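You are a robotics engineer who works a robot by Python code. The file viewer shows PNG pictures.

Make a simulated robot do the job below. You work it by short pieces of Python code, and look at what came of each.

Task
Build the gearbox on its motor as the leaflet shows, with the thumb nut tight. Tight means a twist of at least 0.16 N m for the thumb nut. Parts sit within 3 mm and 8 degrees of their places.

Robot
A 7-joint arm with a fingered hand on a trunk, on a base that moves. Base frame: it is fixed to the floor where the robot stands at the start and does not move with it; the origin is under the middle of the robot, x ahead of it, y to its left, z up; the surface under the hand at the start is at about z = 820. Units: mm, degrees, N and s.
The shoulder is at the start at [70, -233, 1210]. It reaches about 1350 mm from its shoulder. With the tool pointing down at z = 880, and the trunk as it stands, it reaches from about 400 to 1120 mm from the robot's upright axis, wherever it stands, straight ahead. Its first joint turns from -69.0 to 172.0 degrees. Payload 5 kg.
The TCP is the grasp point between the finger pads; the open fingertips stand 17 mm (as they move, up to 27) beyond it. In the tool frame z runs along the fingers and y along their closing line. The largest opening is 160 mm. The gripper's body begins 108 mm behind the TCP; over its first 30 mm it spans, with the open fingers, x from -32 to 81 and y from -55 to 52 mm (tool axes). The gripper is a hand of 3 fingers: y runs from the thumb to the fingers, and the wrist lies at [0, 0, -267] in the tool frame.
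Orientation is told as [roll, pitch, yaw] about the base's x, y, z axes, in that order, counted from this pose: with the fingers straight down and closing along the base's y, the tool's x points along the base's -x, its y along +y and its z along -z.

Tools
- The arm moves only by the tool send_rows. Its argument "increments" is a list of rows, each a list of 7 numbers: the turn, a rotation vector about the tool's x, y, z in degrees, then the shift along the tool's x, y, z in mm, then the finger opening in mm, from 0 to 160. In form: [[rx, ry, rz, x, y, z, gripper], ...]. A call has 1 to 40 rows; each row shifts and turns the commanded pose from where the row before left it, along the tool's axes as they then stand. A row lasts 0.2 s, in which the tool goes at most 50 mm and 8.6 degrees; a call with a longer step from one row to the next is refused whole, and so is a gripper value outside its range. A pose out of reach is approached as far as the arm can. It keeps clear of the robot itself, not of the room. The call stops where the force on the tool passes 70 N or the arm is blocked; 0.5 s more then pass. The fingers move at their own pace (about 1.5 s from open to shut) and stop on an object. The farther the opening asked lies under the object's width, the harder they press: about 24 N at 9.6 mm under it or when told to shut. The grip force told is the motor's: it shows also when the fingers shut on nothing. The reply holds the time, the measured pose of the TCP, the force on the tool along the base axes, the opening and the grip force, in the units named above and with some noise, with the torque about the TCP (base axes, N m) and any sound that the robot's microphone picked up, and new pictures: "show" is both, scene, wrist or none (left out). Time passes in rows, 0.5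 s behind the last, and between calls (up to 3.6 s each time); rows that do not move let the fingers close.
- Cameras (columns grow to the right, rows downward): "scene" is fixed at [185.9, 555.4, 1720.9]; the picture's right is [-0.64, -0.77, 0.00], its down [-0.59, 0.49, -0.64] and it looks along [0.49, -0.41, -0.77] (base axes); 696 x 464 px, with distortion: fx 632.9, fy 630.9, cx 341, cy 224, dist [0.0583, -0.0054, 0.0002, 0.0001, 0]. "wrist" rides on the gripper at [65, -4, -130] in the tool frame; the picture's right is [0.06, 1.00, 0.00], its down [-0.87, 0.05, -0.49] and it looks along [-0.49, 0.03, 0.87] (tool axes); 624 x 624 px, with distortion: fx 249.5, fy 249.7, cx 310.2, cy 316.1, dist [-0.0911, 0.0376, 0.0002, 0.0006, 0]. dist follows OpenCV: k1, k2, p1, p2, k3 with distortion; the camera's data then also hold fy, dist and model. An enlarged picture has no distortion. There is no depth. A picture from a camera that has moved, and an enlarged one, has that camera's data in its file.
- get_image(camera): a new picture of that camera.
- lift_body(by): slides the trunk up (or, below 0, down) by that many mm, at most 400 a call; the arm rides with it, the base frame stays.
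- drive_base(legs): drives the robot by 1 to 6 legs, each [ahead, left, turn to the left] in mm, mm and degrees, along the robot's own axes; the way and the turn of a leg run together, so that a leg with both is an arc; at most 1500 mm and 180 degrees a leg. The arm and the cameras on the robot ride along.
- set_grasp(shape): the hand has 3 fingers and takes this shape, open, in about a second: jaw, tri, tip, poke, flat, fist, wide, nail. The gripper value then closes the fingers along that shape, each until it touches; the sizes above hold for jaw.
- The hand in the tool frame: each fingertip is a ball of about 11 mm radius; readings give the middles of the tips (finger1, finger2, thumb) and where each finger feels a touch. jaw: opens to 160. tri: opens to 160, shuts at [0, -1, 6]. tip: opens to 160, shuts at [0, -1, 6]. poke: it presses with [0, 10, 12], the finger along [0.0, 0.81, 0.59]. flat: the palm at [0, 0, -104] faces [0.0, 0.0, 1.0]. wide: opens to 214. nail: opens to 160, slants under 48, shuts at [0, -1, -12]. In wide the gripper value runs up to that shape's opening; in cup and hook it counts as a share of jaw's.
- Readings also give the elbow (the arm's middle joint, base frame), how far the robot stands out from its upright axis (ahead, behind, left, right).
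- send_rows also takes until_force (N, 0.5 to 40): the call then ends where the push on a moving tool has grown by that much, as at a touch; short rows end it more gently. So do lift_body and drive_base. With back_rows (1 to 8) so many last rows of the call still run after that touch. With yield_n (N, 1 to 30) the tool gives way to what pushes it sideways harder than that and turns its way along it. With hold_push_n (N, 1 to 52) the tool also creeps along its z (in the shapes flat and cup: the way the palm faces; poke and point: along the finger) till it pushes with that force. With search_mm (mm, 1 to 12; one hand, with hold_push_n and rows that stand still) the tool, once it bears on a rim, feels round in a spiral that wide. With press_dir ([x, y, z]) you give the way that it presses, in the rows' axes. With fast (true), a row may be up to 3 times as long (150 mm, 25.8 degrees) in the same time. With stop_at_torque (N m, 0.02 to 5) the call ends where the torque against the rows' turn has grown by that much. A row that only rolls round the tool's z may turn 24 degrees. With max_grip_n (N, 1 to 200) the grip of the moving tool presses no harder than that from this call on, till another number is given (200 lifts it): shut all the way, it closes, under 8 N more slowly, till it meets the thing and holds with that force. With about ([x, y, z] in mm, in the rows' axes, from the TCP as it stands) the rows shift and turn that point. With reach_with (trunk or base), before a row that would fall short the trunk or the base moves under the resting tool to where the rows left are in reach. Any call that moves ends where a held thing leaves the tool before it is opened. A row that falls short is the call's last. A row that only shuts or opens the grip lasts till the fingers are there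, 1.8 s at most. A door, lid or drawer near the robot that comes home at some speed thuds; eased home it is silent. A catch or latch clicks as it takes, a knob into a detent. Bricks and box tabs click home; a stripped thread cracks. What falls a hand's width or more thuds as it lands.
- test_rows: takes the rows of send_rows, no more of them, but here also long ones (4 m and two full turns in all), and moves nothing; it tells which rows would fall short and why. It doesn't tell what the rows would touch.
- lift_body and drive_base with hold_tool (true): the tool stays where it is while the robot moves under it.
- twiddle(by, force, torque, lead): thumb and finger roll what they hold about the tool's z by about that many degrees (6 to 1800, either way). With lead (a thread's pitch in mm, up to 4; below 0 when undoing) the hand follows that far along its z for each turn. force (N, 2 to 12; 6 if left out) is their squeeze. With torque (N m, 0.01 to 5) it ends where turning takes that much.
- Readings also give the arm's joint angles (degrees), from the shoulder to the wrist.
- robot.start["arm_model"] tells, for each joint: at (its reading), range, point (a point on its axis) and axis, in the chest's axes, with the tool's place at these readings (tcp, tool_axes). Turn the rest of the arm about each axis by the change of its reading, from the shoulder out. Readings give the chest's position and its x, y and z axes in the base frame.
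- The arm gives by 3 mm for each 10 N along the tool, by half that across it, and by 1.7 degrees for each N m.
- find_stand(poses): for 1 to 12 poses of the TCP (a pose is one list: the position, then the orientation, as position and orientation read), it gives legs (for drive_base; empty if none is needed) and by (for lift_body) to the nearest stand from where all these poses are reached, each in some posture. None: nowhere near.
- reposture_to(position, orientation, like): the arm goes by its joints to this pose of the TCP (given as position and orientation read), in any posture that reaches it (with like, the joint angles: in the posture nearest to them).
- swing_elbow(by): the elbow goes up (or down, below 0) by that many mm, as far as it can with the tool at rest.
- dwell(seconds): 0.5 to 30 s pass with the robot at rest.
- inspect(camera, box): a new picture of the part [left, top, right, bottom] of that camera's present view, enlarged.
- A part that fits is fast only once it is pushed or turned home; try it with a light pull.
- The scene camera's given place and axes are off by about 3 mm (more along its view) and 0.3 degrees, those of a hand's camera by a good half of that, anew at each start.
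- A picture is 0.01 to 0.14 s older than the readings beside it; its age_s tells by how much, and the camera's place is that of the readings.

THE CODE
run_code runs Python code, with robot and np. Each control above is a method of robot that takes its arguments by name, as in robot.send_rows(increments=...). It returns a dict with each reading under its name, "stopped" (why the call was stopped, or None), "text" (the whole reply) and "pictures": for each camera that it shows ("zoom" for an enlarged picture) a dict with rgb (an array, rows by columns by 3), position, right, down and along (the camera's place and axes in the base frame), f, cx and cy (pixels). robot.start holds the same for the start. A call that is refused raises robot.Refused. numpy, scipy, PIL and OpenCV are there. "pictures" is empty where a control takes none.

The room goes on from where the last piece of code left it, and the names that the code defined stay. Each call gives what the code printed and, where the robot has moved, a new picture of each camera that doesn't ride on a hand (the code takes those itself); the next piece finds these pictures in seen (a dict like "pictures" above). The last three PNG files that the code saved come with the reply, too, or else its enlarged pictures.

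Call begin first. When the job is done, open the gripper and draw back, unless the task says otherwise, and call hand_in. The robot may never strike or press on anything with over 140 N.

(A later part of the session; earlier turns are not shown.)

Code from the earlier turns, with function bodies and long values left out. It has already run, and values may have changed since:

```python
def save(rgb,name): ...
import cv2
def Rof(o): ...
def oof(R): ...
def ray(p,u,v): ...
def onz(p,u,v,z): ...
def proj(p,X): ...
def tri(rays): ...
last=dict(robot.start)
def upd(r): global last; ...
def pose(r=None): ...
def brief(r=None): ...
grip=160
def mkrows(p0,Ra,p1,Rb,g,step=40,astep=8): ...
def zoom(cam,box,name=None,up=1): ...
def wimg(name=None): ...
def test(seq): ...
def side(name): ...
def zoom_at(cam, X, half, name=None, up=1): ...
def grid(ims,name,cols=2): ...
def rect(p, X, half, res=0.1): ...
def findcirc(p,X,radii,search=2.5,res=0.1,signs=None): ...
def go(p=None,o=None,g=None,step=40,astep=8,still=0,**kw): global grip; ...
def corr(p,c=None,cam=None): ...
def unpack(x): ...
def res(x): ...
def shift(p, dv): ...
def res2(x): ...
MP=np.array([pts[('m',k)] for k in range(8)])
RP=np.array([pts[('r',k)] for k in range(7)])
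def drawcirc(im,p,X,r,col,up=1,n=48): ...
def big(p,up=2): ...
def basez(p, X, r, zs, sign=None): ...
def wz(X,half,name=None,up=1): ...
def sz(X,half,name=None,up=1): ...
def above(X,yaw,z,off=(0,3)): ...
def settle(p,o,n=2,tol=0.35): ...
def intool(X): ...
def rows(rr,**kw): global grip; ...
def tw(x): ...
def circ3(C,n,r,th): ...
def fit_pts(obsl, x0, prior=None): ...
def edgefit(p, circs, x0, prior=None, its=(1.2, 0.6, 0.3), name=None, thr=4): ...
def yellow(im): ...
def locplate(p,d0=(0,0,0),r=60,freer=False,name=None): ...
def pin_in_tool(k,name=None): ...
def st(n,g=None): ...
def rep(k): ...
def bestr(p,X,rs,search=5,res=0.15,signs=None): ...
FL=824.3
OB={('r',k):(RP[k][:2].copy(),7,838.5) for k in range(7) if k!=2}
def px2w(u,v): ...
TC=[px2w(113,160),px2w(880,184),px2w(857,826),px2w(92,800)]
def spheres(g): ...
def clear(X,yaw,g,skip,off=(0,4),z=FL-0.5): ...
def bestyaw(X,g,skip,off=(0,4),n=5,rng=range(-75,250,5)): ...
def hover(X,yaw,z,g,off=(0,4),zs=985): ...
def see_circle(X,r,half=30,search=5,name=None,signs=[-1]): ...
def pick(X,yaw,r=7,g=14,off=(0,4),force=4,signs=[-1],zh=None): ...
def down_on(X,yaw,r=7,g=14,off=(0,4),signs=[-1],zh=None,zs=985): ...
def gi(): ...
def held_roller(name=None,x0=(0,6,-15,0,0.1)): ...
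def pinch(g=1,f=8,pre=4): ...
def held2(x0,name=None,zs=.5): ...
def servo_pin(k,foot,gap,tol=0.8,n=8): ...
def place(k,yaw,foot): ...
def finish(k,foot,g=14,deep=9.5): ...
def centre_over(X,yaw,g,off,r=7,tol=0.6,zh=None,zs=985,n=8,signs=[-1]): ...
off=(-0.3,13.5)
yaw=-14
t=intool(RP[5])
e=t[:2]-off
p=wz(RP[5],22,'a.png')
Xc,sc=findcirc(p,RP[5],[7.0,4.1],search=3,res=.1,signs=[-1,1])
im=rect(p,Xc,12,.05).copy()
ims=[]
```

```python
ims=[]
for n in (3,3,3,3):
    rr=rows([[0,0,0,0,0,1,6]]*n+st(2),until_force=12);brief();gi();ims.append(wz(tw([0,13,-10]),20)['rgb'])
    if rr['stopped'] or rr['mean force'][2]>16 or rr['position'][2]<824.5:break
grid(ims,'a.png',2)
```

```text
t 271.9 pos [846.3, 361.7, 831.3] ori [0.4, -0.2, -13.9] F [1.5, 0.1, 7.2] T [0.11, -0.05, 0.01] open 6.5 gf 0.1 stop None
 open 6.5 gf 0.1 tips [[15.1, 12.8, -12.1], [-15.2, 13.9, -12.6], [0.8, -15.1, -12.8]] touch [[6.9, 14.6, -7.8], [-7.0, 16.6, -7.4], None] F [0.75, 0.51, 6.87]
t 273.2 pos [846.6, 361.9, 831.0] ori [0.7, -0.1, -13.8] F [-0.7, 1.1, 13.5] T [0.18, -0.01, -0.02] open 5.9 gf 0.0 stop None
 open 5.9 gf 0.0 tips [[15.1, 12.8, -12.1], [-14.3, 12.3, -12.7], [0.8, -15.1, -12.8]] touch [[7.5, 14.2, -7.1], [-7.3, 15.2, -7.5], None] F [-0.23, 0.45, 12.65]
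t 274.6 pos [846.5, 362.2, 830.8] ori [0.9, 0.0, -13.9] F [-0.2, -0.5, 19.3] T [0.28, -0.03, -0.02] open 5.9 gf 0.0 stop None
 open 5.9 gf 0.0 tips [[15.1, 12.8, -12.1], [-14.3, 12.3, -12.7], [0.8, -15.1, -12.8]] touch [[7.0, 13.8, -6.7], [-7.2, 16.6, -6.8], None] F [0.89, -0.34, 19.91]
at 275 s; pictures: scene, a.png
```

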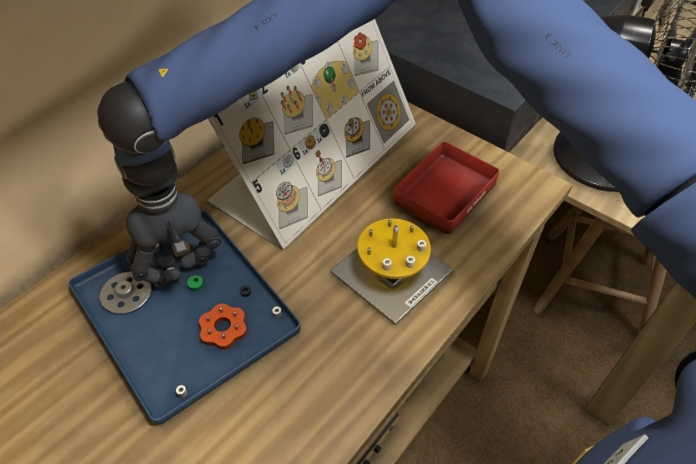

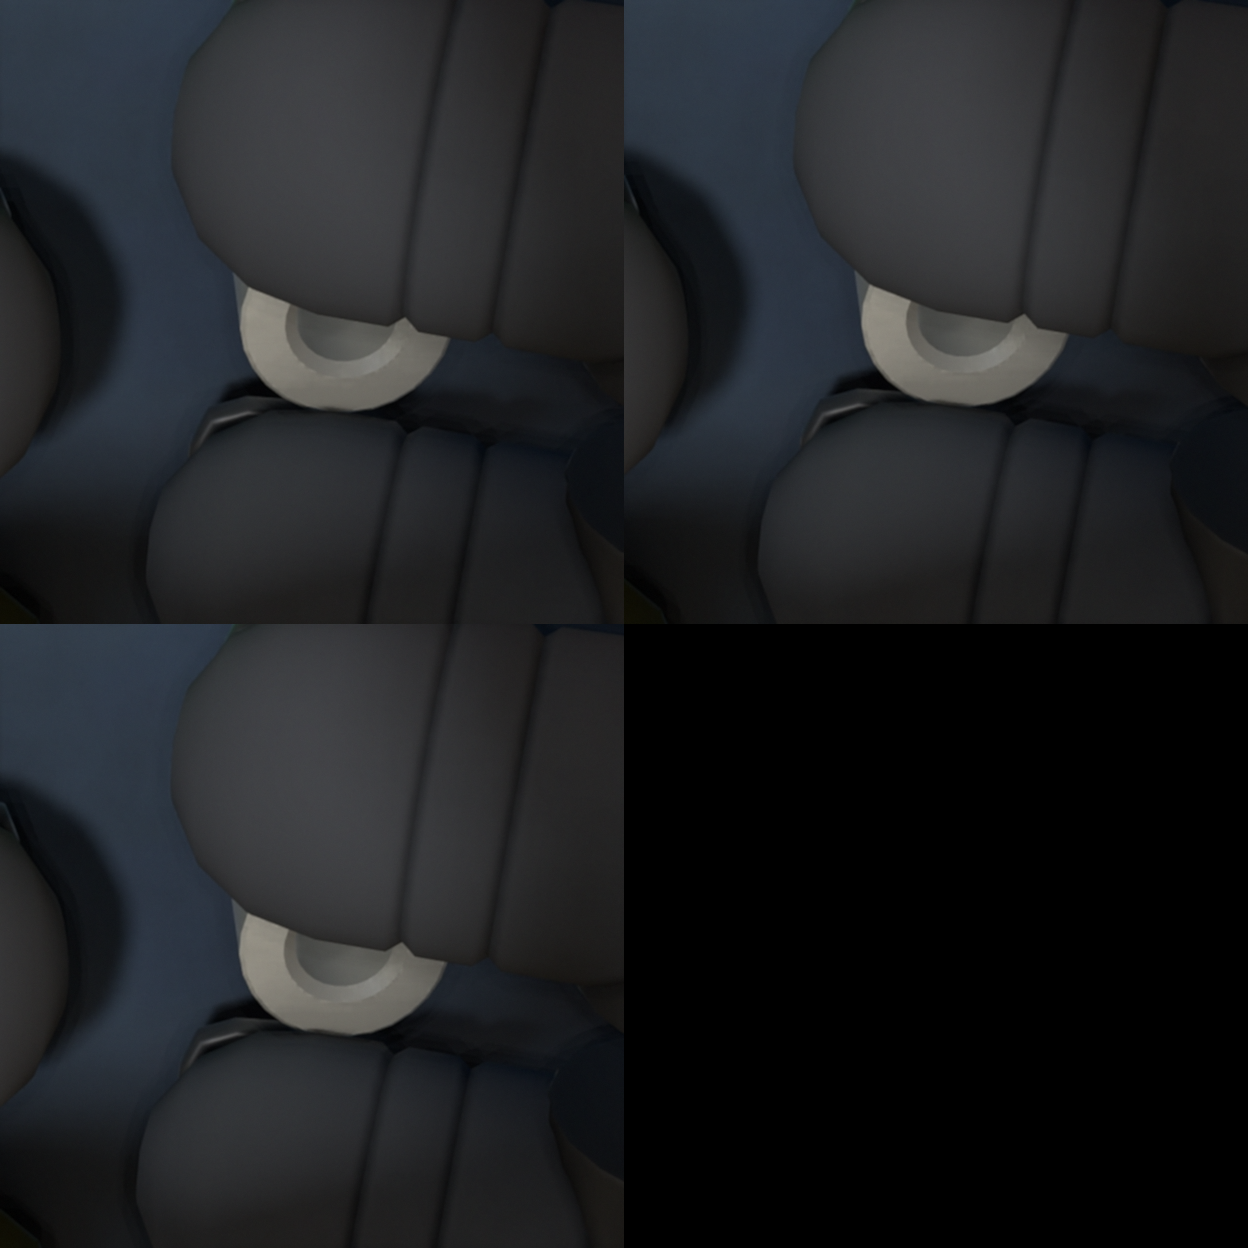

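```python
rr=rows([[0,0,0,0,0,-2,6]]*7+st(2));brief();gi()
Xa,sc=see_circle(RP[5],7,half=22,search=4);print(Xa,intool(Xa))
rr=rows([[0,0,0,0,0,0.7,6]]*10+st(2),until_force=1.5);brief();gi()
ims=[]
for i in range(3):
    rr=rows([[0,0,0,0,1,0,6]]*4+st(2));brief();gi();ims.append(wz(tw([0,13,-10]),20)['rgb'])
grid(ims,'a.png',3)
```

```text
t 276.4 pos [846.5, 361.1, 836.2] ori [0.2, -0.1, -13.9] F [0.0, 0.4, 0.5] T [0.02, 0.04, 0.02] open 6.5 gf 0.0 stop None
 open 6.5 gf 0.0 tips [[14.7, 14.2, -10.8], [-14.8, 13.5, -10.8], [0.8, -15.1, -12.8]] touch None F [-0.31, 0.33, 0.02]
[852.61 377.81 838.61] [-1.92 17.69 -2.34]
t 279.1 pos [847.9, 360.3, 831.2] ori [0.2, 0.0, -13.9] F [-0.2, 0.3, 0.2] T [0.01, -0.01, 0.01] open 6.5 gf 0.2 stop stopped in row 11: the force on the tool changed by as much as was asked; the commanded pose now lies on the row's line, as far along as the tool got
 open 6.5 gf 0.2 tips [[15.2, 12.9, -12.0], [-15.1, 13.8, -11.9], [0.8, -15.1, -12.8]] touch [[7.4, 19.9, -7.5], [-6.7, 21.1, -6.7], None] F None
t 280.5 pos [847.0, 364.1, 831.3] ori [0.2, 0.0, -13.9] F [0.0, -0.2, 1.2] T [-0.01, 0.01, 0.0] open 6.4 gf 0.1 stop None
 open 6.4 gf 0.1 tips [[15.2, 12.9, -12.0], [-15.1, 13.8, -11.9], [0.8, -15.1, -12.8]] touch [[6.9, 20.4, -7.4], [-6.6, 20.7, -6.6], None] F [0.38, -0.14, 1.1]
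t 281.8 pos [847.8, 368.8, 831.2] ori [0.2, -0.1, -13.9] F [0.1, -0.6, 0.6] T [0.06, 0.02, 0.0] open 5.9 gf 0.1 stop None
 open 5.9 gf 0.1 tips [[15.2, 12.9, -12.0], [-15.4, 13.1, -12.3], [0.8, -15.1, -12.8]] touch [[6.9, 18.8, -7.6], [-7.1, 19.9, -7.3], None] F [0.25, 0.03, 0.51]
t 283.3 pos [848.7, 371.9, 830.4] ori [0.2, -0.1, -13.9] F [0.6, -0.6, 0.0] T [0.01, 0.03, 0.0] open 5.7 gf 0.0 stop None
 open 5.7 gf 0.0 tips [[14.7, 12.8, -10.3], [-15.4, 13.1, -12.3], [0.8, -15.1, -12.8]] touch [[7.3, 18.6, -6.4], [-7.1, 19.9, -7.2], None] F [0.12, -0.19, 1.25]
at 284 s; pictures: scene, a.png
```

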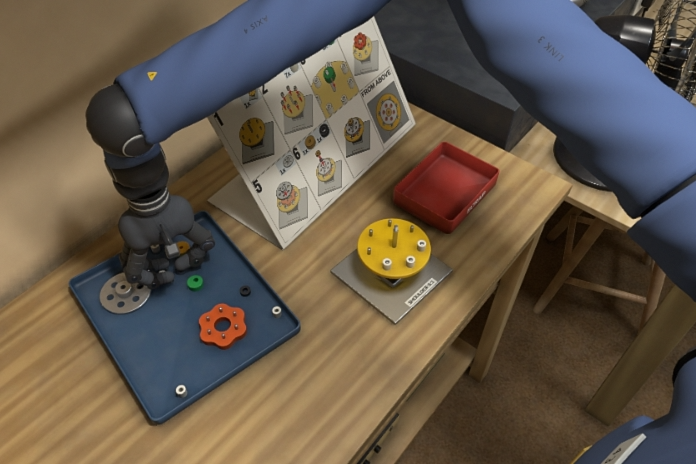

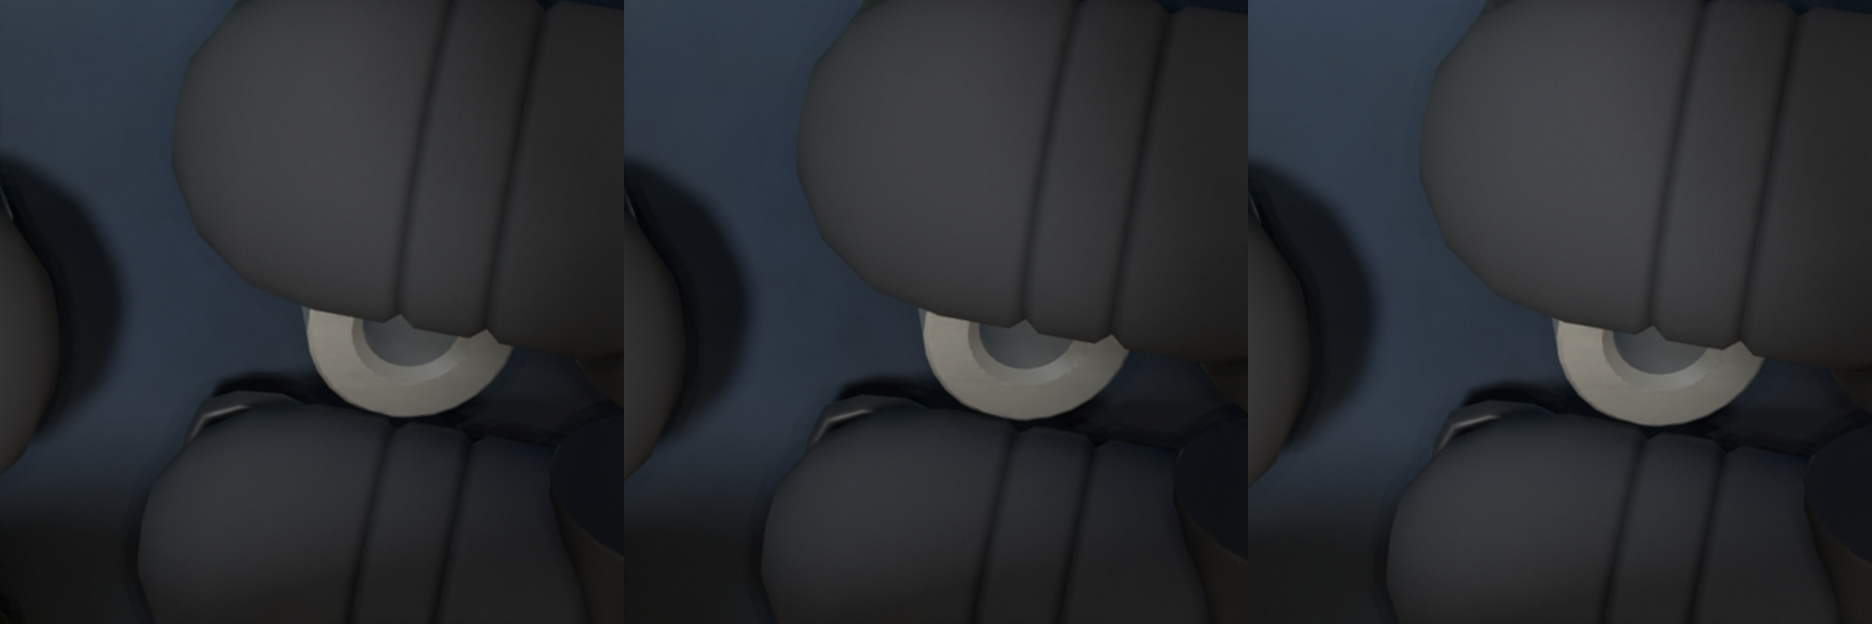

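```python
Xg=tw([-1,18,-7]);Xg[2]=838.6
rows([[0,0,0,0,0,-3,6]]*6+st(2,14))
go(above(Xg,-14,852,(0,2)),[0,0,-14],step=10,still=2)
Xc,sc=see_circle(Xg,7,search=6,name='a.png');print(Xg,Xc,sc)
RP[5]=Xc;OB[('r',5)]=(Xc[:2],7,838.5)
print(bestyaw(RP[5],12,[('r',5)],n=8))
```

```text
[853.98 389.11 838.6 ] [854.28 389.41 838.6 ] 6.77554280230672
[(80, 2.2, 'out'), (245, 1.3, 'nut'), (75, 1.0, 'out'), (215, 0.9, 'out'), (85, 0.4, 'cam'), (220, 0.4, 'nut'), (70, -0.1, 'out'), (240, -0.1, 'nut')]
at 286 s; pictures: scene, a.png
```

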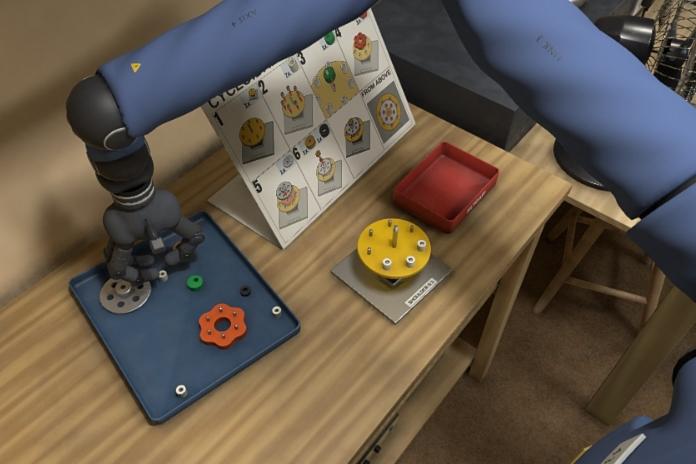

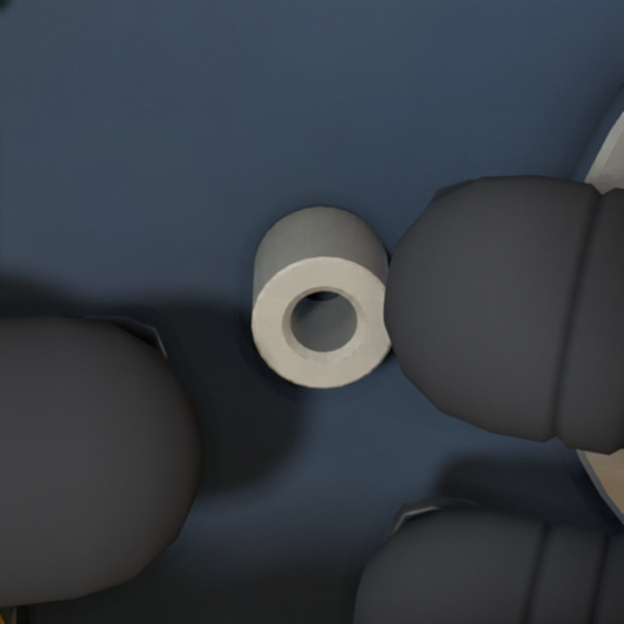

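```python
def down_on(X,yaw,r=7,g=14,off=(0,4),signs=[-1],zh=None,zs=985):
    hover(X,yaw,(zh or X[2]+10),g,off,zs)
    for i in range(5):
        Xc,sc=see_circle(X,r,half=max(30,r+15),signs=signs);t=intool(Xc);e=t[:2]-off;print(' seen',t,round(sc,1))
        if np.abs(e).max()<1.2: break
        gn=.8 if np.abs(e).max()>3 else .45
        rows([[0,0,0,e[0]*gn,e[1]*gn,0,g]]+st(2))
    dz=pose()[0][2]-830;n=int(np.ceil(dz/4))
    rr=rows([[0,0,0,0,0,dz/n,g]]*n+st(1),until_force=3)
    if rr['stopped']: print('early touch',rr.get('touch'),rr['position']);return False
    Xc,sc=see_circle(X,r,half=max(30,r+15),signs=signs);t=intool(Xc);e=t[:2]-off;print(' seen',t,round(sc,1));e=np.clip(e,-2,2)*.5
    rr=rows([[0,0,0,e[0]/2,e[1]/2,1,g]]*2+[[0,0,0,0,0,1,g]]*9,until_force=1.8);print(' touch',rr.get('touch'),rr['position'],bool(rr['stopped']))
    Xc,sc=see_circle(X,r,half=max(30,r+15),signs=signs);print(' seen',intool(Xc),round(sc,1))
    return rr['position'][2]<825.8
def pinch(g=1,f=8):
    rows(st(6,g),max_grip_n=f);gi()
    for i in range(5):
        a=last['fingertips'];rows(st(6,g));gi()
        if last['fingertips']==a: break
    ims=[wz(tw([0,6,-10]),22)['rgb']]
    rows([[0,0,0,0,0,-3,g]]*4+st(4));gi();ims.append(wz(tw([0,6,-10]),22)['rgb']);grid(ims,'b.png')
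ok=down_on(RP[5],80,g=13,off=(-0.5,4),zs=875)
if ok: pinch()
```

```text
seen [-2.37  3.81 12.07] 4.6
 seen [-0.29  2.39 10.28] 4.5
 seen [-1.38  4.74 11.67] 4.4
 seen [-2.92  6.11 -9.64] 5.0
 touch [[15.4, 17.7, -1.4], None, None] [858.6, 389.1, 823.1] True
 seen [ -0.89   4.89 -15.53] 6.4
 open 0.0 gf 8.2 tips [[15.4, 7.9, -13.1], [-15.6, 10.3, -12.8], [0.1, -9.9, -15.2]] touch [[7.4, 5.9, -13.1], [-7.0, 7.3, -13.0], [-0.6, -0.5, -12.8]] F [-0.14, 0.0, 0.65]
 open 0.0 gf 8.0 tips [[14.8, 7.0, -13.7], [-15.1, 10.8, -12.2], [-0.6, -8.9, -14.1]] touch [[7.4, 7.1, -12.9], [-6.9, 7.1, -11.7], [0.0, -0.5, -12.8]] F [0.06, -0.03, -0.1]
 open 0.0 gf 8.2 tips [[14.8, 7.0, -13.7], [-15.1, 10.8, -12.2], [-0.6, -8.9, -14.1]] touch [[7.1, 6.8, -12.7], [-7.0, 6.6, -13.6], [0.1, 0.5, -13.4]] F [-0.13, 0.06, -0.22]
 open 0.0 gf 8.0 tips [[14.8, 7.0, -13.7], [-15.1, 10.8, -12.2], [-0.6, -8.5, -14.3]] touch [[6.8, 7.4, -12.7], [-6.5, 7.0, -13.0], [-0.6, 0.0, -13.2]] F [0.2, 0.06, 0.19]
at 302 s; pictures: scene, b.png
```

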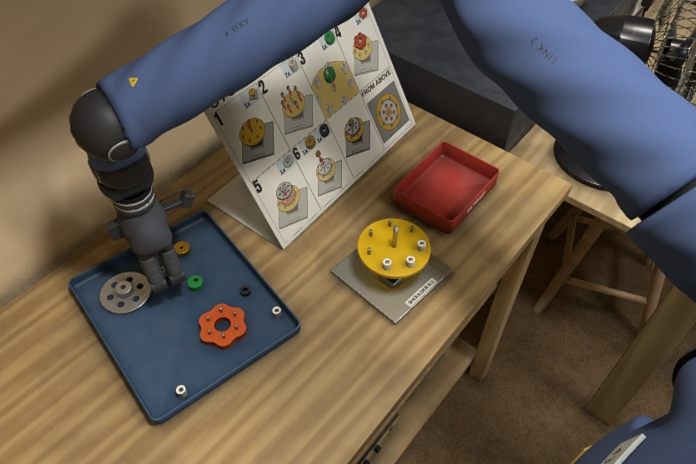

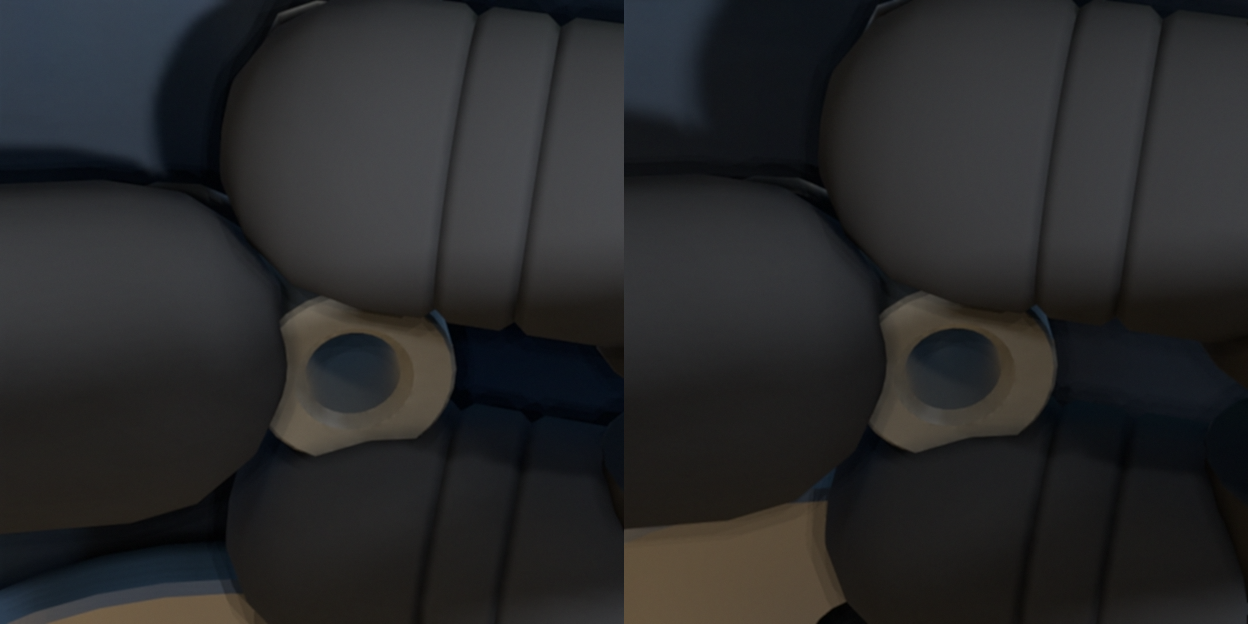

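```python
RC3=[(7.0,0.3,-1,60,125),(7.0,0.3,-1,205,240),(4.1,0,1,0,360),(3.25,0.85,1,0,360)]
def held3(name='a.png',y0=6):
    p=wz(tw([0,y0,-10]),20);P,R=p['tool']
    Xc,sc=findcirc(p,P+R@np.array([0,y0,-15.5+.85]),[3.25],search=3.5,res=.1,signs=[1]);t=R.T@(Xc-P);best=None
    for ny in(0,.1,.2):
        x,e=edgefit(p,RC3,[t[0],t[1]+.85*ny,t[2]-.85,0,ny],prior=lambda x:np.array([(x[2]+15.5)/.1,x[3]/.01]),its=(.4,.3,.2),thr=2)
        print('  ',x,round(e,3))
        if best is None or e<best[1]: best=(x,e)
    x,e=edgefit(p,RC3,best[0],prior=lambda x:np.array([(x[2]+15.5)/.1,x[3]/.01]),its=(.25,),thr=2,name=name)
    foot=x[:3]-14*np.array([x[3]*.3,x[4],-1]);print(' held',x,round(e,3),'foot',foot);return foot
rows([[0,0,0,0,0,-10,1]]*4+[[0,0,0,0,0,-20,1]]*4+st(2));gi()
go([760,330,985],[0,0,30],step=25,still=2);gi()
foot=held3()
```

```text
open 0.0 gf 8.1 tips [[14.8, 7.0, -13.7], [-15.1, 10.8, -12.2], [-0.6, -8.5, -14.3]] touch [[6.6, 6.5, -12.9], [-7.4, 6.9, -12.9], [0.1, -0.4, -12.7]] F [-0.23, -0.17, 0.33]
 open 0.0 gf 8.3 tips [[14.8, 7.0, -13.7], [-15.1, 10.8, -12.2], [-0.6, -8.5, -14.3]] touch [[7.1, 7.7, -12.8], [-7.2, 6.9, -13.0], [-0.7, -0.6, -12.8]] F [-0.19, 0.03, 0.0]
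   [ -1.18   7.47 -16.73  -0.03   0.07] 0.02
   [ -1.16   7.47 -16.76  -0.03   0.07] 0.02
   [ -1.18   7.47 -16.72  -0.03   0.07] 0.021
 held [ -1.17   7.47 -16.74  -0.03   0.07] 0.017 foot [-1.05  6.53 -2.74]
at 306 s; pictures: scene, a.png
```

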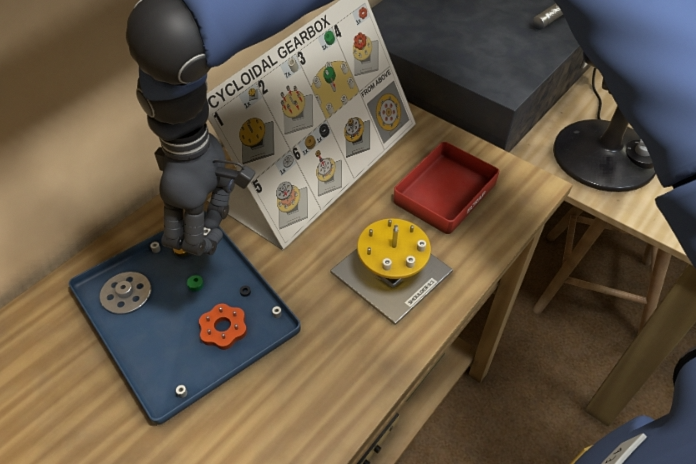

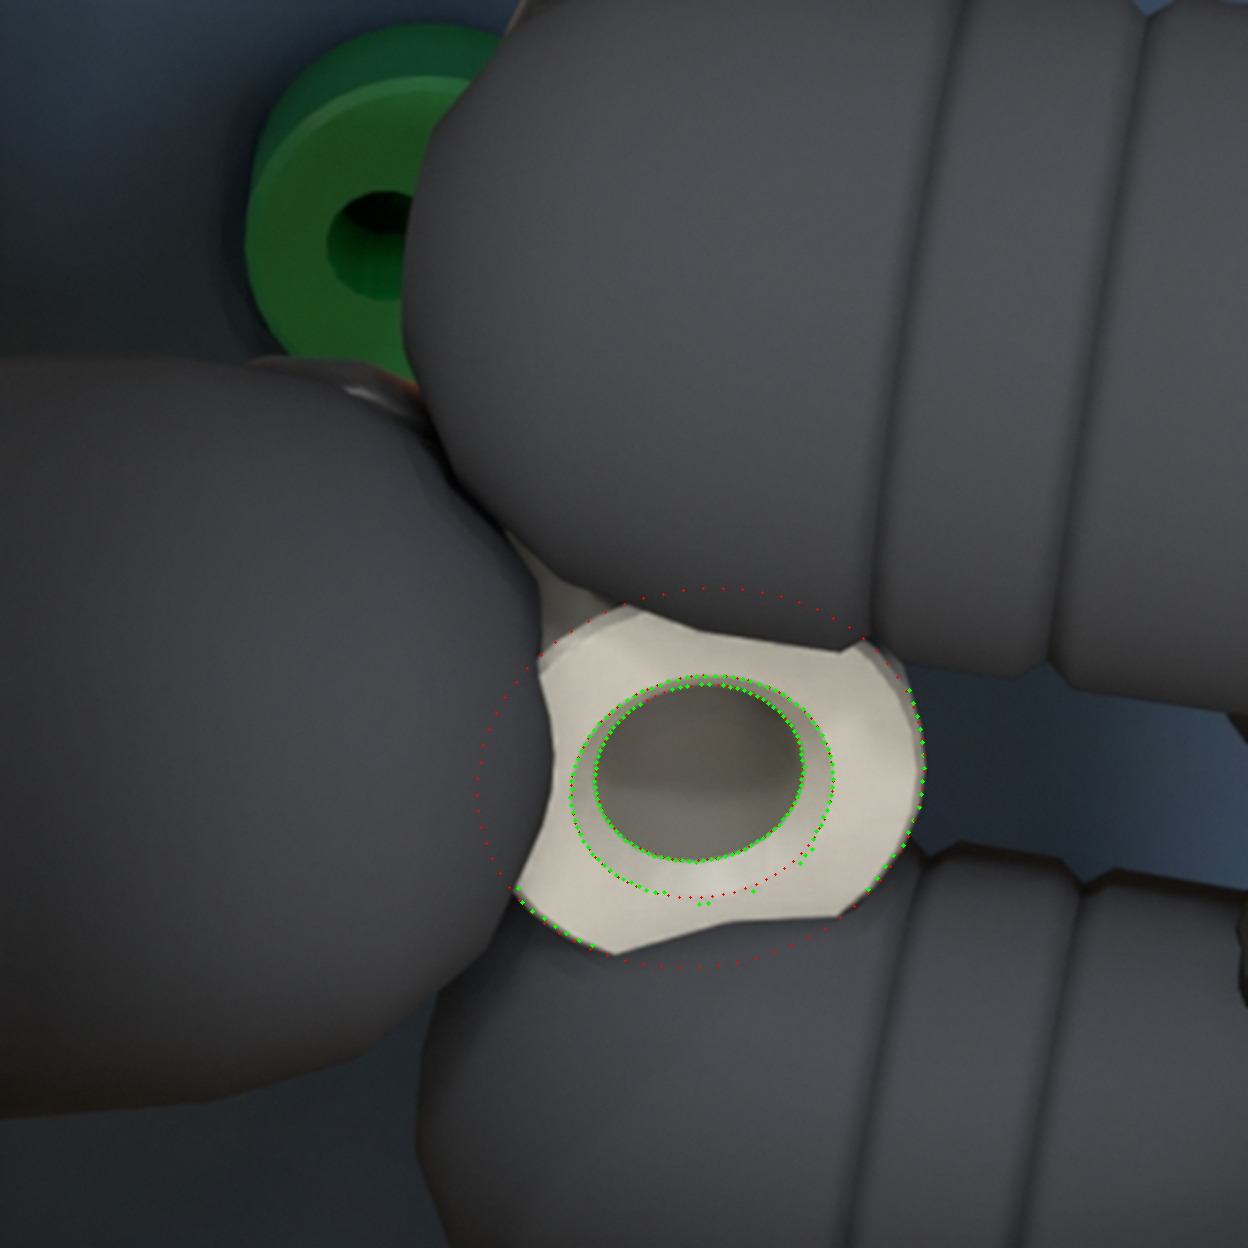

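```python
foot=np.array([-1.3,6.5,-2.2])
ok=place(5,157.5,foot);print(ok)
if ok: finish(5,foot,g=16)
```

```text
e [ 0.33 -2.15 28.1 ] (113, 0.089)
  e [-0.29 -1.15 13.33] (111, 0.077)
  e [ 2.42 -1.13  7.35] (112, 0.076)
  e [0.33 0.43 8.04] (110, 0.084)
  e [0.3  0.42 8.07] (112, 0.095)
  e [-0.26 -0.57  1.67] (108, 0.09)
  in [-1.61 -2.51 -1.68] None stopped in row 8: the force on the tool changed by as much as was asked; the commanded pose now lies on the row's line, as far along as the tool got [[6.9, 6.7, -12.7], [-6.9, 6.6, -11.6], [0.5, 0.4, -13.0]]
False
at 319 s; pictures: scene, a.png
```

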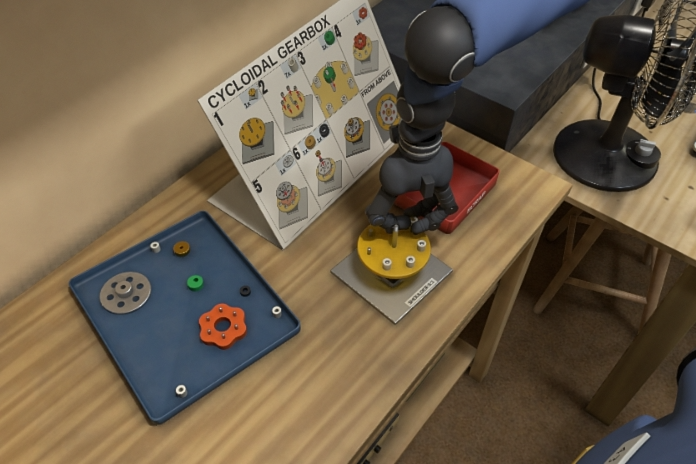

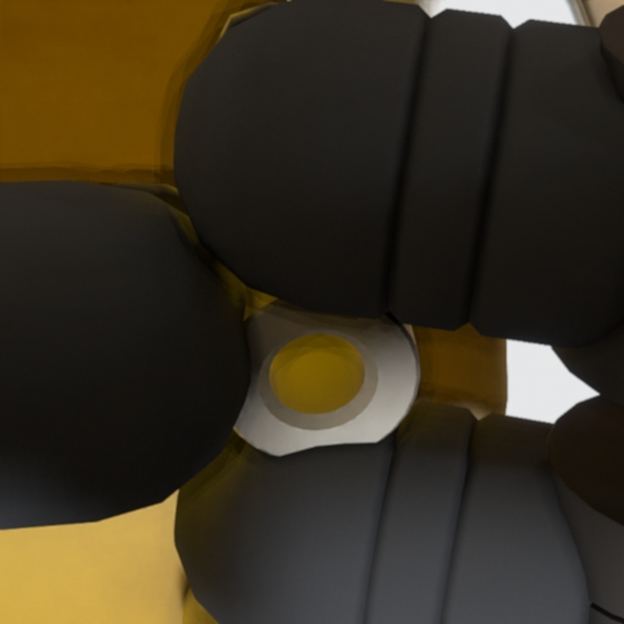

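```python
def insert(k,foot,depth=5,f=2.0,n=16):
    for i in range(n):
        t,d=pin_in_tool(k);e=t-foot;F=last.get('mean force') or last['contact_force'];print('  e',e,F,bool(last['stopped']))
        if e[2]<-depth and not last['stopped']: return True
        l=np.linalg.norm(e[:2])
        if last['stopped'] and e[2]>-3: dz=-1.5
        elif l>1.3 and e[2]>-2: dz=0
        else: dz=2
        rows([[0,0,0,e[0]*.25,e[1]*.25,dz/2,grip]]*2+st(2),until_force=f)
    return False
def place(k,yaw,foot):
    hover(MP[k],yaw,935,grip,foot[:2])
    e=servo_pin(k,foot,8,tol=2.)
    e=servo_pin(k,foot,2.5,tol=1.,n=8)
    ok=insert(k,foot);wz(tw([0,foot[1],-10]),22,'a.png');return ok
ok=insert(5,foot);wz(tw([0,foot[1],-10]),22,'a.png');print(ok)
```

```text
e [-1.62 -2.52 -1.69] [0.5, 1.0, 1.5] True
  e [ 1.   -1.31 -0.17] [-0.1, 0.31, 0.23] False
  e [-0.41  1.53  0.42] [-0.49, 0.56, -0.13] False
  e [-1.42 -1.07  1.21] [-0.33, 0.22, 0.23] False
  e [ 0.65 -0.91 -0.01] [-0.08, 0.22, -0.56] False
  e [ 0.48  1.4  -2.  ] [-0.44, -0.24, 1.07] False
  e [-0.06  2.7  -1.79] [-0.01, -0.05, 0.48] False
  e [-0.17 -0.8  -3.  ] [0.2, 0.33, 0.72] False
  e [-0.21 -0.66 -2.81] [-1.06, 0.76, 2.1] True
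  e [-0.16 -0.09 -2.66] [0.06, 0.58, -0.09] False
  e [-0.02 -1.48 -3.32] [-0.07, 0.27, 1.74] False
  e [ 0.49  0.79 -6.72] [-1.6, 1.3, 1.7] True
  e [ 0.34  0.58 -6.57] [-1.2, 1.7, 1.9] True
  e [ 0.99  0.49 -7.2 ] [-1.1, 1.3, -0.7] True
  e [ 0.93  0.43 -6.28] [-1.2, 1.4, -0.3] True
  e [ 1.75 -0.42 -6.46] [-2.1, 2.1, -0.2] True
False
at 336 s; pictures: scene, a.png
```

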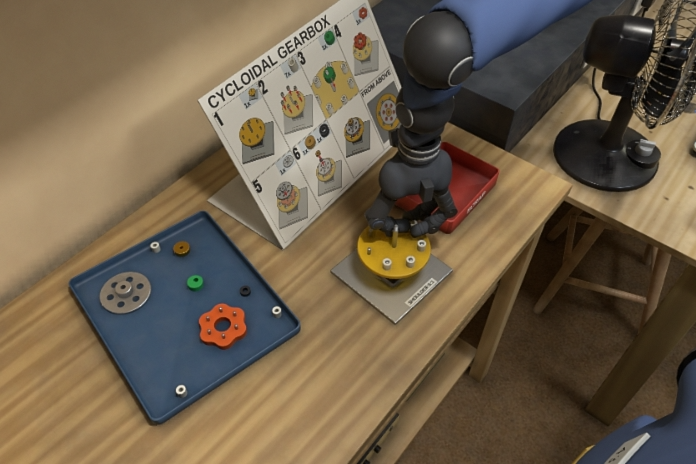

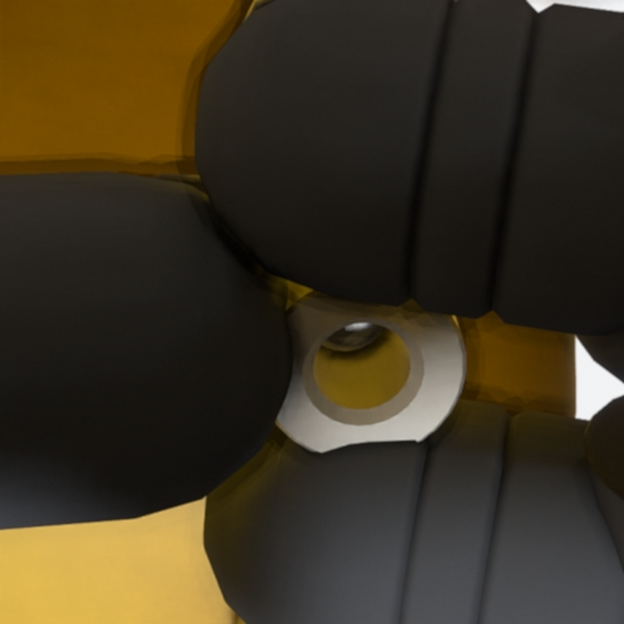

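```python
def finish(k,foot,g=16,deep=9.5):
    t,d=pin_in_tool(k);e=t-foot;n=int(max(1,round(e[2]+deep)))
    rows(st(3));Ft=pose()[1].T@np.array(last['mean force']);c=np.clip(Ft[:2]*.3,-1,1)/n
    rr=rows([[0,0,0,c[0],c[1],1,grip]]*n+st(2),until_force=4.0);t,d=pin_in_tool(k);print('  in',t-foot,rr.get('mean force'),rr['stopped'])
    rows(st(5,g));gi();wz(tw([0,foot[1],-10]),22,'b.png')
    if last.get('touch') is not None: print('still touching');return False
    rr=rows([[0,0,0,0,0,-5,g]]*4+[[0,0,0,0,0,-16,g]]*4+st(1));brief();return True
def insert(k,foot,depth=5,f=2.0,n=16):
    for i in range(n):
        t,d=pin_in_tool(k);e=t-foot;F=last.get('mean force') or last['contact_force'];print('  e',e,F,bool(last['stopped']))
        if e[2]<-depth: return True
        l=np.linalg.norm(e[:2])
        if last['stopped'] and e[2]>-3 and l>1.3: dz=-1.5
        elif l>1.5 and e[2]>-2: dz=0
        else: dz=3
        rows([[0,0,0,e[0]*.13,e[1]*.13,dz/3,grip]]*3+st(2),until_force=f if e[2]>-2.5 else 3.5)
    return False
finish(5,foot)
```

```text
in [ 0.    0.19 -9.02] [-1.62, 1.87, 0.82] None
 open 16.4 gf 0.1 tips [[15.2, 18.4, -12.3], [-15.2, 19.5, -11.2], [-0.2, -19.7, -12.4]] touch None F [-0.55, 0.68, 0.21]
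t 341.0 pos [622.6, 48.0, 984.0] ori [-0.3, 0.3, 157.8] F [0.5, -0.1, -0.2] T [-0.02, 0.02, 0.01] open 16.4 gf 0.1 stop None
at 341 s; pictures: scene, b.png
```

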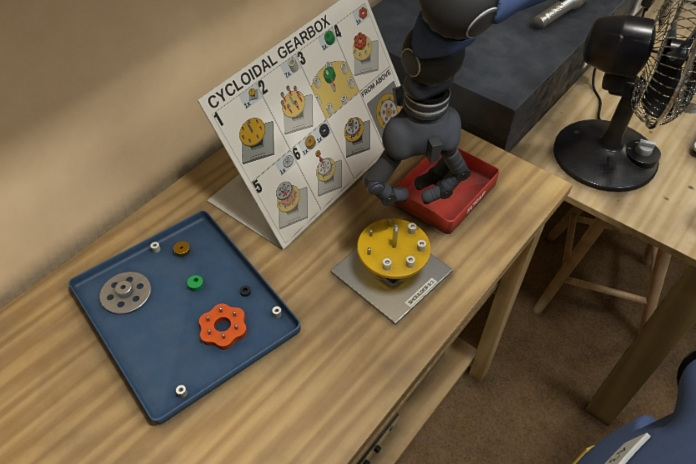

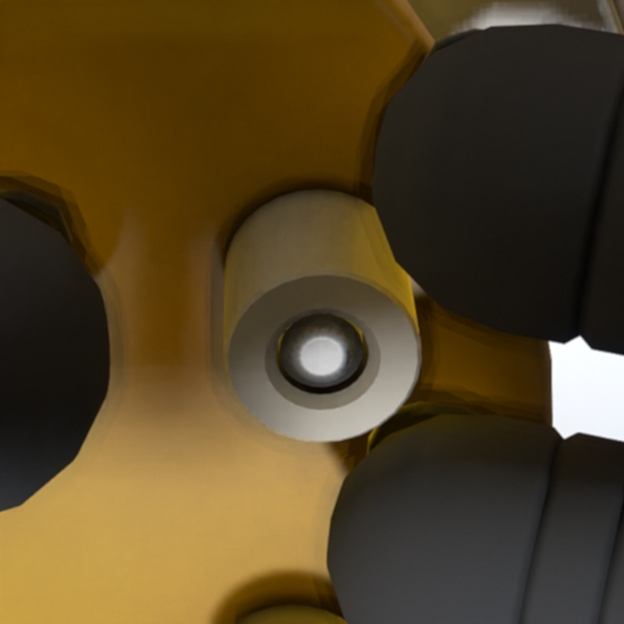

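```python
del OB[('r',5)]
def spheres(g,shape='nail'):
    out=[]
    def seg(a,b,r0,r1):
        for t in np.linspace(0,1,9): out.append([*(np.array(a)*(1-t)+np.array(b)*t),r0*(1-t)+r1*t])
    if shape=='nail':
        for x in(-15,15):
            y=g/2+10;seg([x,y,-12.5],[x,y+28,-20],10.5,12);seg([x,y+28,-20],[x,y+50,-56],12,12)
        y=-g/2-12;seg([0,y,-13],[0,y-23,-20.5],11.5,13);seg([0,y-23,-20.5],[0,y-47,-56],13,14)
    else:
        for x in(-15,15):
            y=g/2+11;seg([x,y,6],[x,y+24,-11],10.5,12);seg([x,y+24,-11],[x,y+39,-51],12,12);out.append([x,y+4,14.5,5.5])
        y=-g/2-12;seg([0,y,5],[0,y-11,-17],11.5,13);seg([0,y-11,-17],[0,y-36,-51],13,14);out.append([0,y-4,13,5.5])
    return np.array(out)
from functools import lru_cache
sph=lru_cache(None)(spheres)
RY=lru_cache(None)(lambda y:Rof([0,0,y]))
def clear(X,yaw,g,skip,off=(0,4),z=FL-0.5,shape='nail'):
    s=sph(g,shape);R=RY(yaw);P=np.array([X[0],X[1],z])-R@np.array([*off,0]);C=P+s[:,:3]@R.T;best=(99,None)
    for k,(c,r,top) in OB.items():
        if k in skip: continue
        dh=np.maximum(np.linalg.norm(C[:,:2]-c,axis=1)-r,0);dz=np.maximum(C[:,2]-top,0);m=(np.hypot(dh,dz)-s[:,3]).min()
        if m<best[0]:best=(m,k)
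    for i in range(4):
        a,b=TC[i],TC[(i+1)%4];t=(b-a)/np.linalg.norm(b-a);n=np.array([t[1],-t[0]]);dd=(C[:,:2]-a)@n
        dh=np.maximum(np.abs(dd+1.75)-1.75,0);dz=np.maximum(C[:,2]-841,0);m=(np.hypot(dh,dz)-s[:,3]).min()
        if m<best[0]:best=(m,'rim%d'%i)
    return round(best[0],1),best[1]
for k,dirs in [(0,[(20,0),(28,0),(35,0)]),(1,[(0,16),(0,24),(0,32),(-8,30),(15,16),(25,16),(15,20)]),(6,[(-10,0),(-15,0),(-25,0),(-35,5),(-45,8),(-60,8),(-15,12),(-25,12)])]:
    for d in dirs: print(k,d,bestyaw(RP[k][:2]+d,13,[('r',k)],n=3))
print('drag')
for k in (0,1,6):
    for shape,g,z,oy in [('nail',40,831.5,31),('nail',24,831.5,23),('tip',6,850.3,14)]:
        o=sorted([(clear(RP[k],y,g,[('r',k)],(0,oy),z,shape),y) for y in range(-90,275,5)],key=lambda a:-a[0][0])[:4];print(k,shape,g,[(y,float(c[0]),c[1]) for c,y in o])
```

```text
0 (20, 0) [(210, 0.5, 'rim0'), (215, -0.3, 'rim3'), (0, -0.7, 'rim0')]
0 (28, 0) [(220, 3.9, 'rim3'), (215, 2.3, 'rim0'), (225, 1.3, 'rim3')]
0 (35, 0) [(225, 7.1, 'rim0'), (230, 5.0, 'rim3'), (220, 4.4, 'rim0')]
1 (0, 16) [(90, -7.2, 'rim3'), (85, -7.4, 'rim3'), (-65, -7.6, 'rim3')]
1 (0, 24) [(40, -6.2, 'rim2'), (235, -6.2, 'rim2'), (45, -6.4, 'rim3')]
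1 (0, 32) [(225, -2.5, 'rim2'), (230, -3.8, 'rim3'), (220, -3.9, 'rim2')]
1 (-8, 30) [(220, -6.1, 'rim3'), (180, -6.7, 'rim2'), (175, -6.9, 'rim2')]
1 (15, 16) [(70, 2.7, 'sp'), (65, 1.8, 'rim2'), (75, 0.6, 'sp')]
1 (25, 16) [(70, -1.1, 'sp'), (65, -2.3, 'disc'), (75, -2.5, 'sp')]
1 (15, 20) [(100, 0.8, 'sp'), (70, 0.0, 'disc'), (75, -0.4, 'sp')]
6 (-10, 0) [(15, 3.7, 'rim1'), (10, 1.4, 'nut'), (20, 0.0, 'rim1')]
6 (-15, 0) [(25, 1.4, 'rim1'), (20, 1.2, 'nut'), (15, -0.9, 'nut')]
6 (-25, 0) [(40, 0.8, 'nut'), (35, -1.1, 'nut'), (45, -1.2, 'rim1')]
6 (-35, 5) [(-45, 4.1, 'rim1'), (-50, 2.6, 'rim1'), (-40, 2.3, 'nut')]
6 (-45, 8) [(110, 6.3, 'nut'), (70, 6.2, 'cam'), (105, 6.0, 'cam')]
6 (-60, 8) [(65, 1.3, 'nut'), (-10, 0.2, 'out'), (-5, 0.1, 'out')]
6 (-15, 12) [(25, 0.9, 'out'), (20, 0.4, 'out'), (15, 0.1, 'out')]
6 (-25, 12) [(25, -0.5, 'out'), (30, -0.7, 'out'), (35, -1.0, 'out')]
drag
0 nail 40 [(-90, 7.8, 'rim3'), (270, 7.8, 'rim3'), (265, 7.5, 'rim3'), (-85, 6.5, 'rim3')]
0 nail 24 [(-90, 7.8, 'rim3'), (270, 7.8, 'rim3'), (265, 7.5, 'rim3'), (-85, 6.5, 'rim3')]
0 tip 6 [(90, 2.5, 'rim3'), (85, 2.3, 'rim3'), (95, 1.9, 'rim3'), (80, 1.8, 'rim3')]
1 nail 40 [(0, 4.1, 'rim2'), (-5, 3.8, 'rim2'), (5, 2.8, 'rim2'), (-10, 2.5, 'rim2')]
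1 nail 24 [(0, 4.1, 'rim2'), (-5, 3.8, 'rim2'), (5, 2.8, 'rim2'), (-10, 2.5, 'rim2')]
1 tip 6 [(180, 0.5, 'rim2'), (175, 0.3, 'rim2'), (185, -0.2, 'rim2'), (170, -0.3, 'rim2')]
6 nail 40 [(80, 6.3, 'nut'), (85, 5.7, 'nut'), (90, 5.2, 'nut'), (75, 5.1, 'rim1')]
6 nail 24 [(80, 6.3, 'nut'), (85, 5.7, 'nut'), (90, 5.2, 'nut'), (75, 5.1, 'rim1')]
6 tip 6 [(-90, 2.5, 'rim1'), (270, 2.5, 'rim1'), (265, 2.4, 'rim1'), (-85, 2.0, 'rim1')]
at 341 s; pictures: none, as the robot has not moved
```

```python
def press_top(X,yaw,g,oy,zc,zs=900):
    # zc: tool z of the roller's top when the tips touch it
    hover(X,yaw,X[2]-zc+22,g,(-0.8,oy-12),zs)
    Xc,sc=see_circle(X,7,search=5);print(' first look',Xc,sc)
    if sc>3.5 and np.linalg.norm(Xc-X)<4: X=(X+Xc)/2
    go(above(X,yaw,X[2]+zc+16,(-0.8,oy)),[0,0,yaw],step=6,still=2)
    t=intool(X);e=t[:2]-[-.8,oy]
    rr=rows([[0,0,0,e[0]*.15,e[1]*.15,(t[2]-zc-5)/3,g]]*3+st(2),until_force=2)
    if rr['stopped']: print('early touch',rr.get('touch'));return False
    for i in range(5):
        p=wz(X,22,'a.png');Xc,sc=findcirc(p,X,[7.0,4.1],search=3.5,res=.1,signs=[-1,1]);t=intool(Xc);e=t[:2]-[-.8,oy];print(' seen',t,round(sc,1))
        if abs(e[0])<1 and abs(e[1])<1.5: break
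        rows([[0,0,0,e[0]*.45,e[1]*.45,0,g]]+st(2))
    rr=rows([[0,0,0,0,0,0.7,g]]*14+st(2),until_force=1.5);brief();gi()
    return bool(rr['stopped'])
hover([650,300,0],90,985,10,(0,0))
upd(robot.set_grasp(shape='tip'));rows(st(9,6));gi()
```

```text
open 6.4 gf 0.0 tips [[15.3, 13.0, 5.7], [-15.4, 12.9, 6.6], [0.5, -14.0, 4.7]] touch None F [0.02, -0.06, -0.04]
at 350 s; pictures: scene
```

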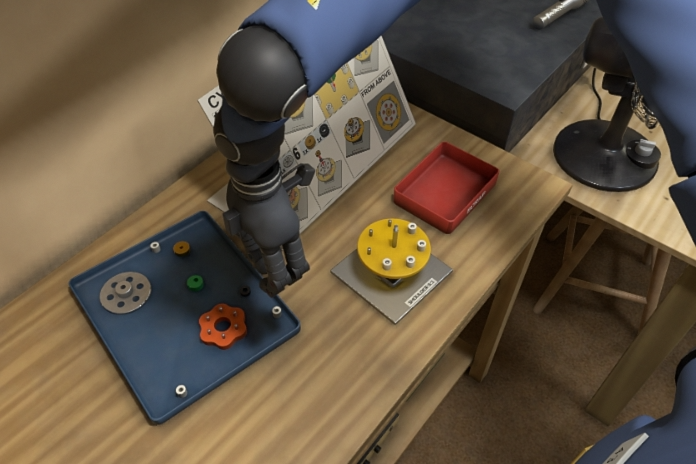

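```python
def press_top(X,yaw,g,oy,zc,zs=900):
    hover(X,yaw,X[2]+zc+20,g,(-0.8,oy-13),zs)
    Xc,sc=see_circle(X,7,search=5);print(' first look',Xc,sc)
    if sc>3.5 and np.linalg.norm(Xc-X)<4: X=(X+Xc)/2
    go(above(X,yaw,X[2]+zc+16,(-0.8,oy)),[0,0,yaw],step=6,still=2)
    t=intool(X);e=t[:2]-[-.8,oy]
    rr=rows([[0,0,0,e[0]*.15,e[1]*.15,(t[2]-zc-4.5)/3,g]]*3+st(2),until_force=2)
    if rr['stopped']: print('early touch',rr.get('touch'));return False
    for i in range(5):
        p=wz(X,22,'a.png');Xc,sc=findcirc(p,X,[7.0,4.1],search=3.5,res=.1,signs=[-1,1]);t=intool(Xc);e=t[:2]-[-.8,oy];print(' seen',t,round(sc,1))
        if sc<1.3 or (abs(e[0])<1 and abs(e[1])<1.3): break
        rows([[0,0,0,e[0]*.45,e[1]*.45,0,g]]+st(2))
    rr=rows([[0,0,0,0,0,0.7,g]]*14+st(2),until_force=1.5);brief();gi();wz(X,22,'b.png')
    return bool(rr['stopped'])
ok=press_top(RP[0],88,6,13.3,11.5)
```

```text
first look [652.91 474.61 838.61] 3.6678626694613032
 seen [-1.51 12.95 15.14] 1.4
t 356.5 pos [666.7, 471.0, 849.2] ori [-0.2, 0.2, 88.0] F [0.6, 0.9, 1.3] T [0.0, 0.01, 0.0] open 6.1 gf 0.0 stop stopped in row 8: the force on the tool changed by as much as was asked; the commanded pose now lies on the row's line, as far along as the tool got
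 open 6.1 gf 0.0 tips [[15.3, 13.0, 5.7], [-15.4, 12.9, 6.6], [0.5, -14.0, 4.7]] touch [[7.8, 12.6, 11.3], [-6.8, 13.8, 11.9], None] F None
at 357 s; pictures: scene, a.png, b.png
```

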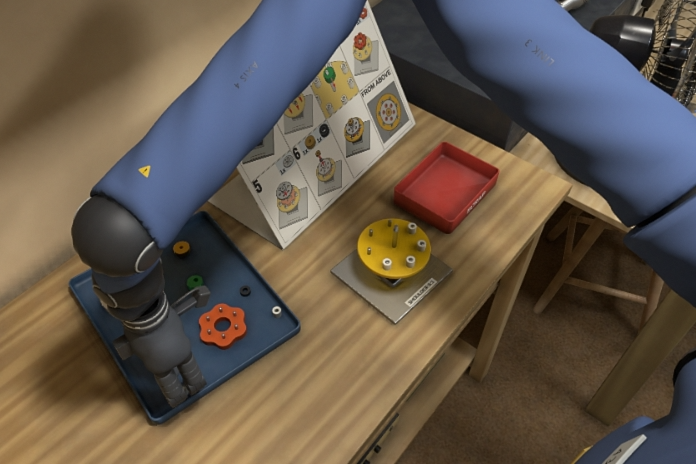

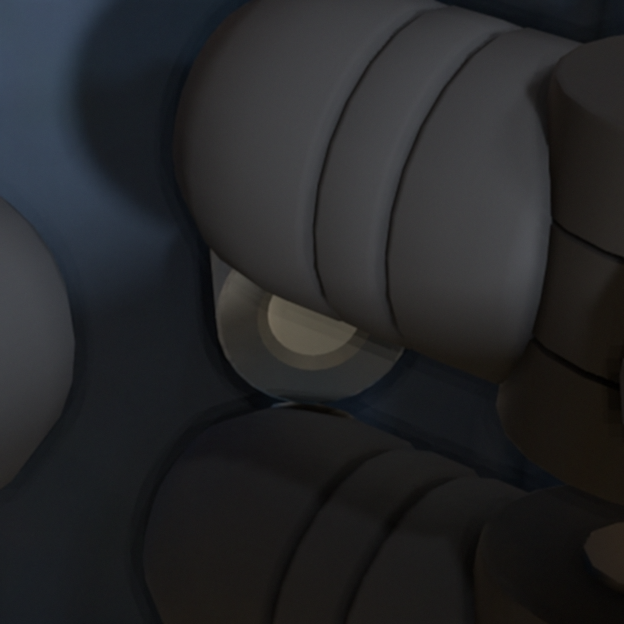

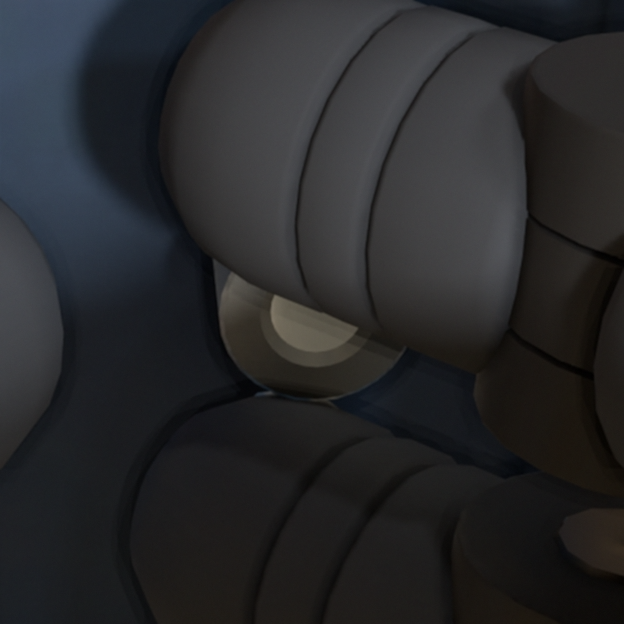

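```python
def drag(dx,dy,chunk=8,step=1.3):
    L=np.hypot(dx,dy);n=int(np.ceil(L/step));ims=[];done=0
    while done<n:
        m=min(chunk,n-done);done+=m
        rr=rows([[0,0,0,dx/n,dy/n,0,grip]]*m+st(1),hold_push_n=2);T=rr.get('touch');print(rr['position'],rr['contact_force'],T,rr['stopped'])
        if T is None or T[0] is None or T[1] is None or T[2] is not None: print('check');return False
        ims.append(wz(tw((np.array(T[0])+T[1])/2),20)['rgb'][::2,::2]);grid(ims,'a.png',4)
        if abs(T[0][0]-T[1][0])>17 or abs(T[0][1]-last['fingertips'][0][1])>6: print('check2');return False
    return True
ok=drag(0,-20)
```

```text
[676.4, 470.2, 849.4] [0.6, -0.9, 2.0] [[6.4, 14.2, 11.0], [-7.0, 14.5, 11.5], None] None
[685.9, 471.3, 848.1] [0.3, 0.7, 2.7] [[6.8, 15.6, 11.3], [-6.7, 14.2, 10.7], None] None
at 361 s; pictures: scene, a.png
```

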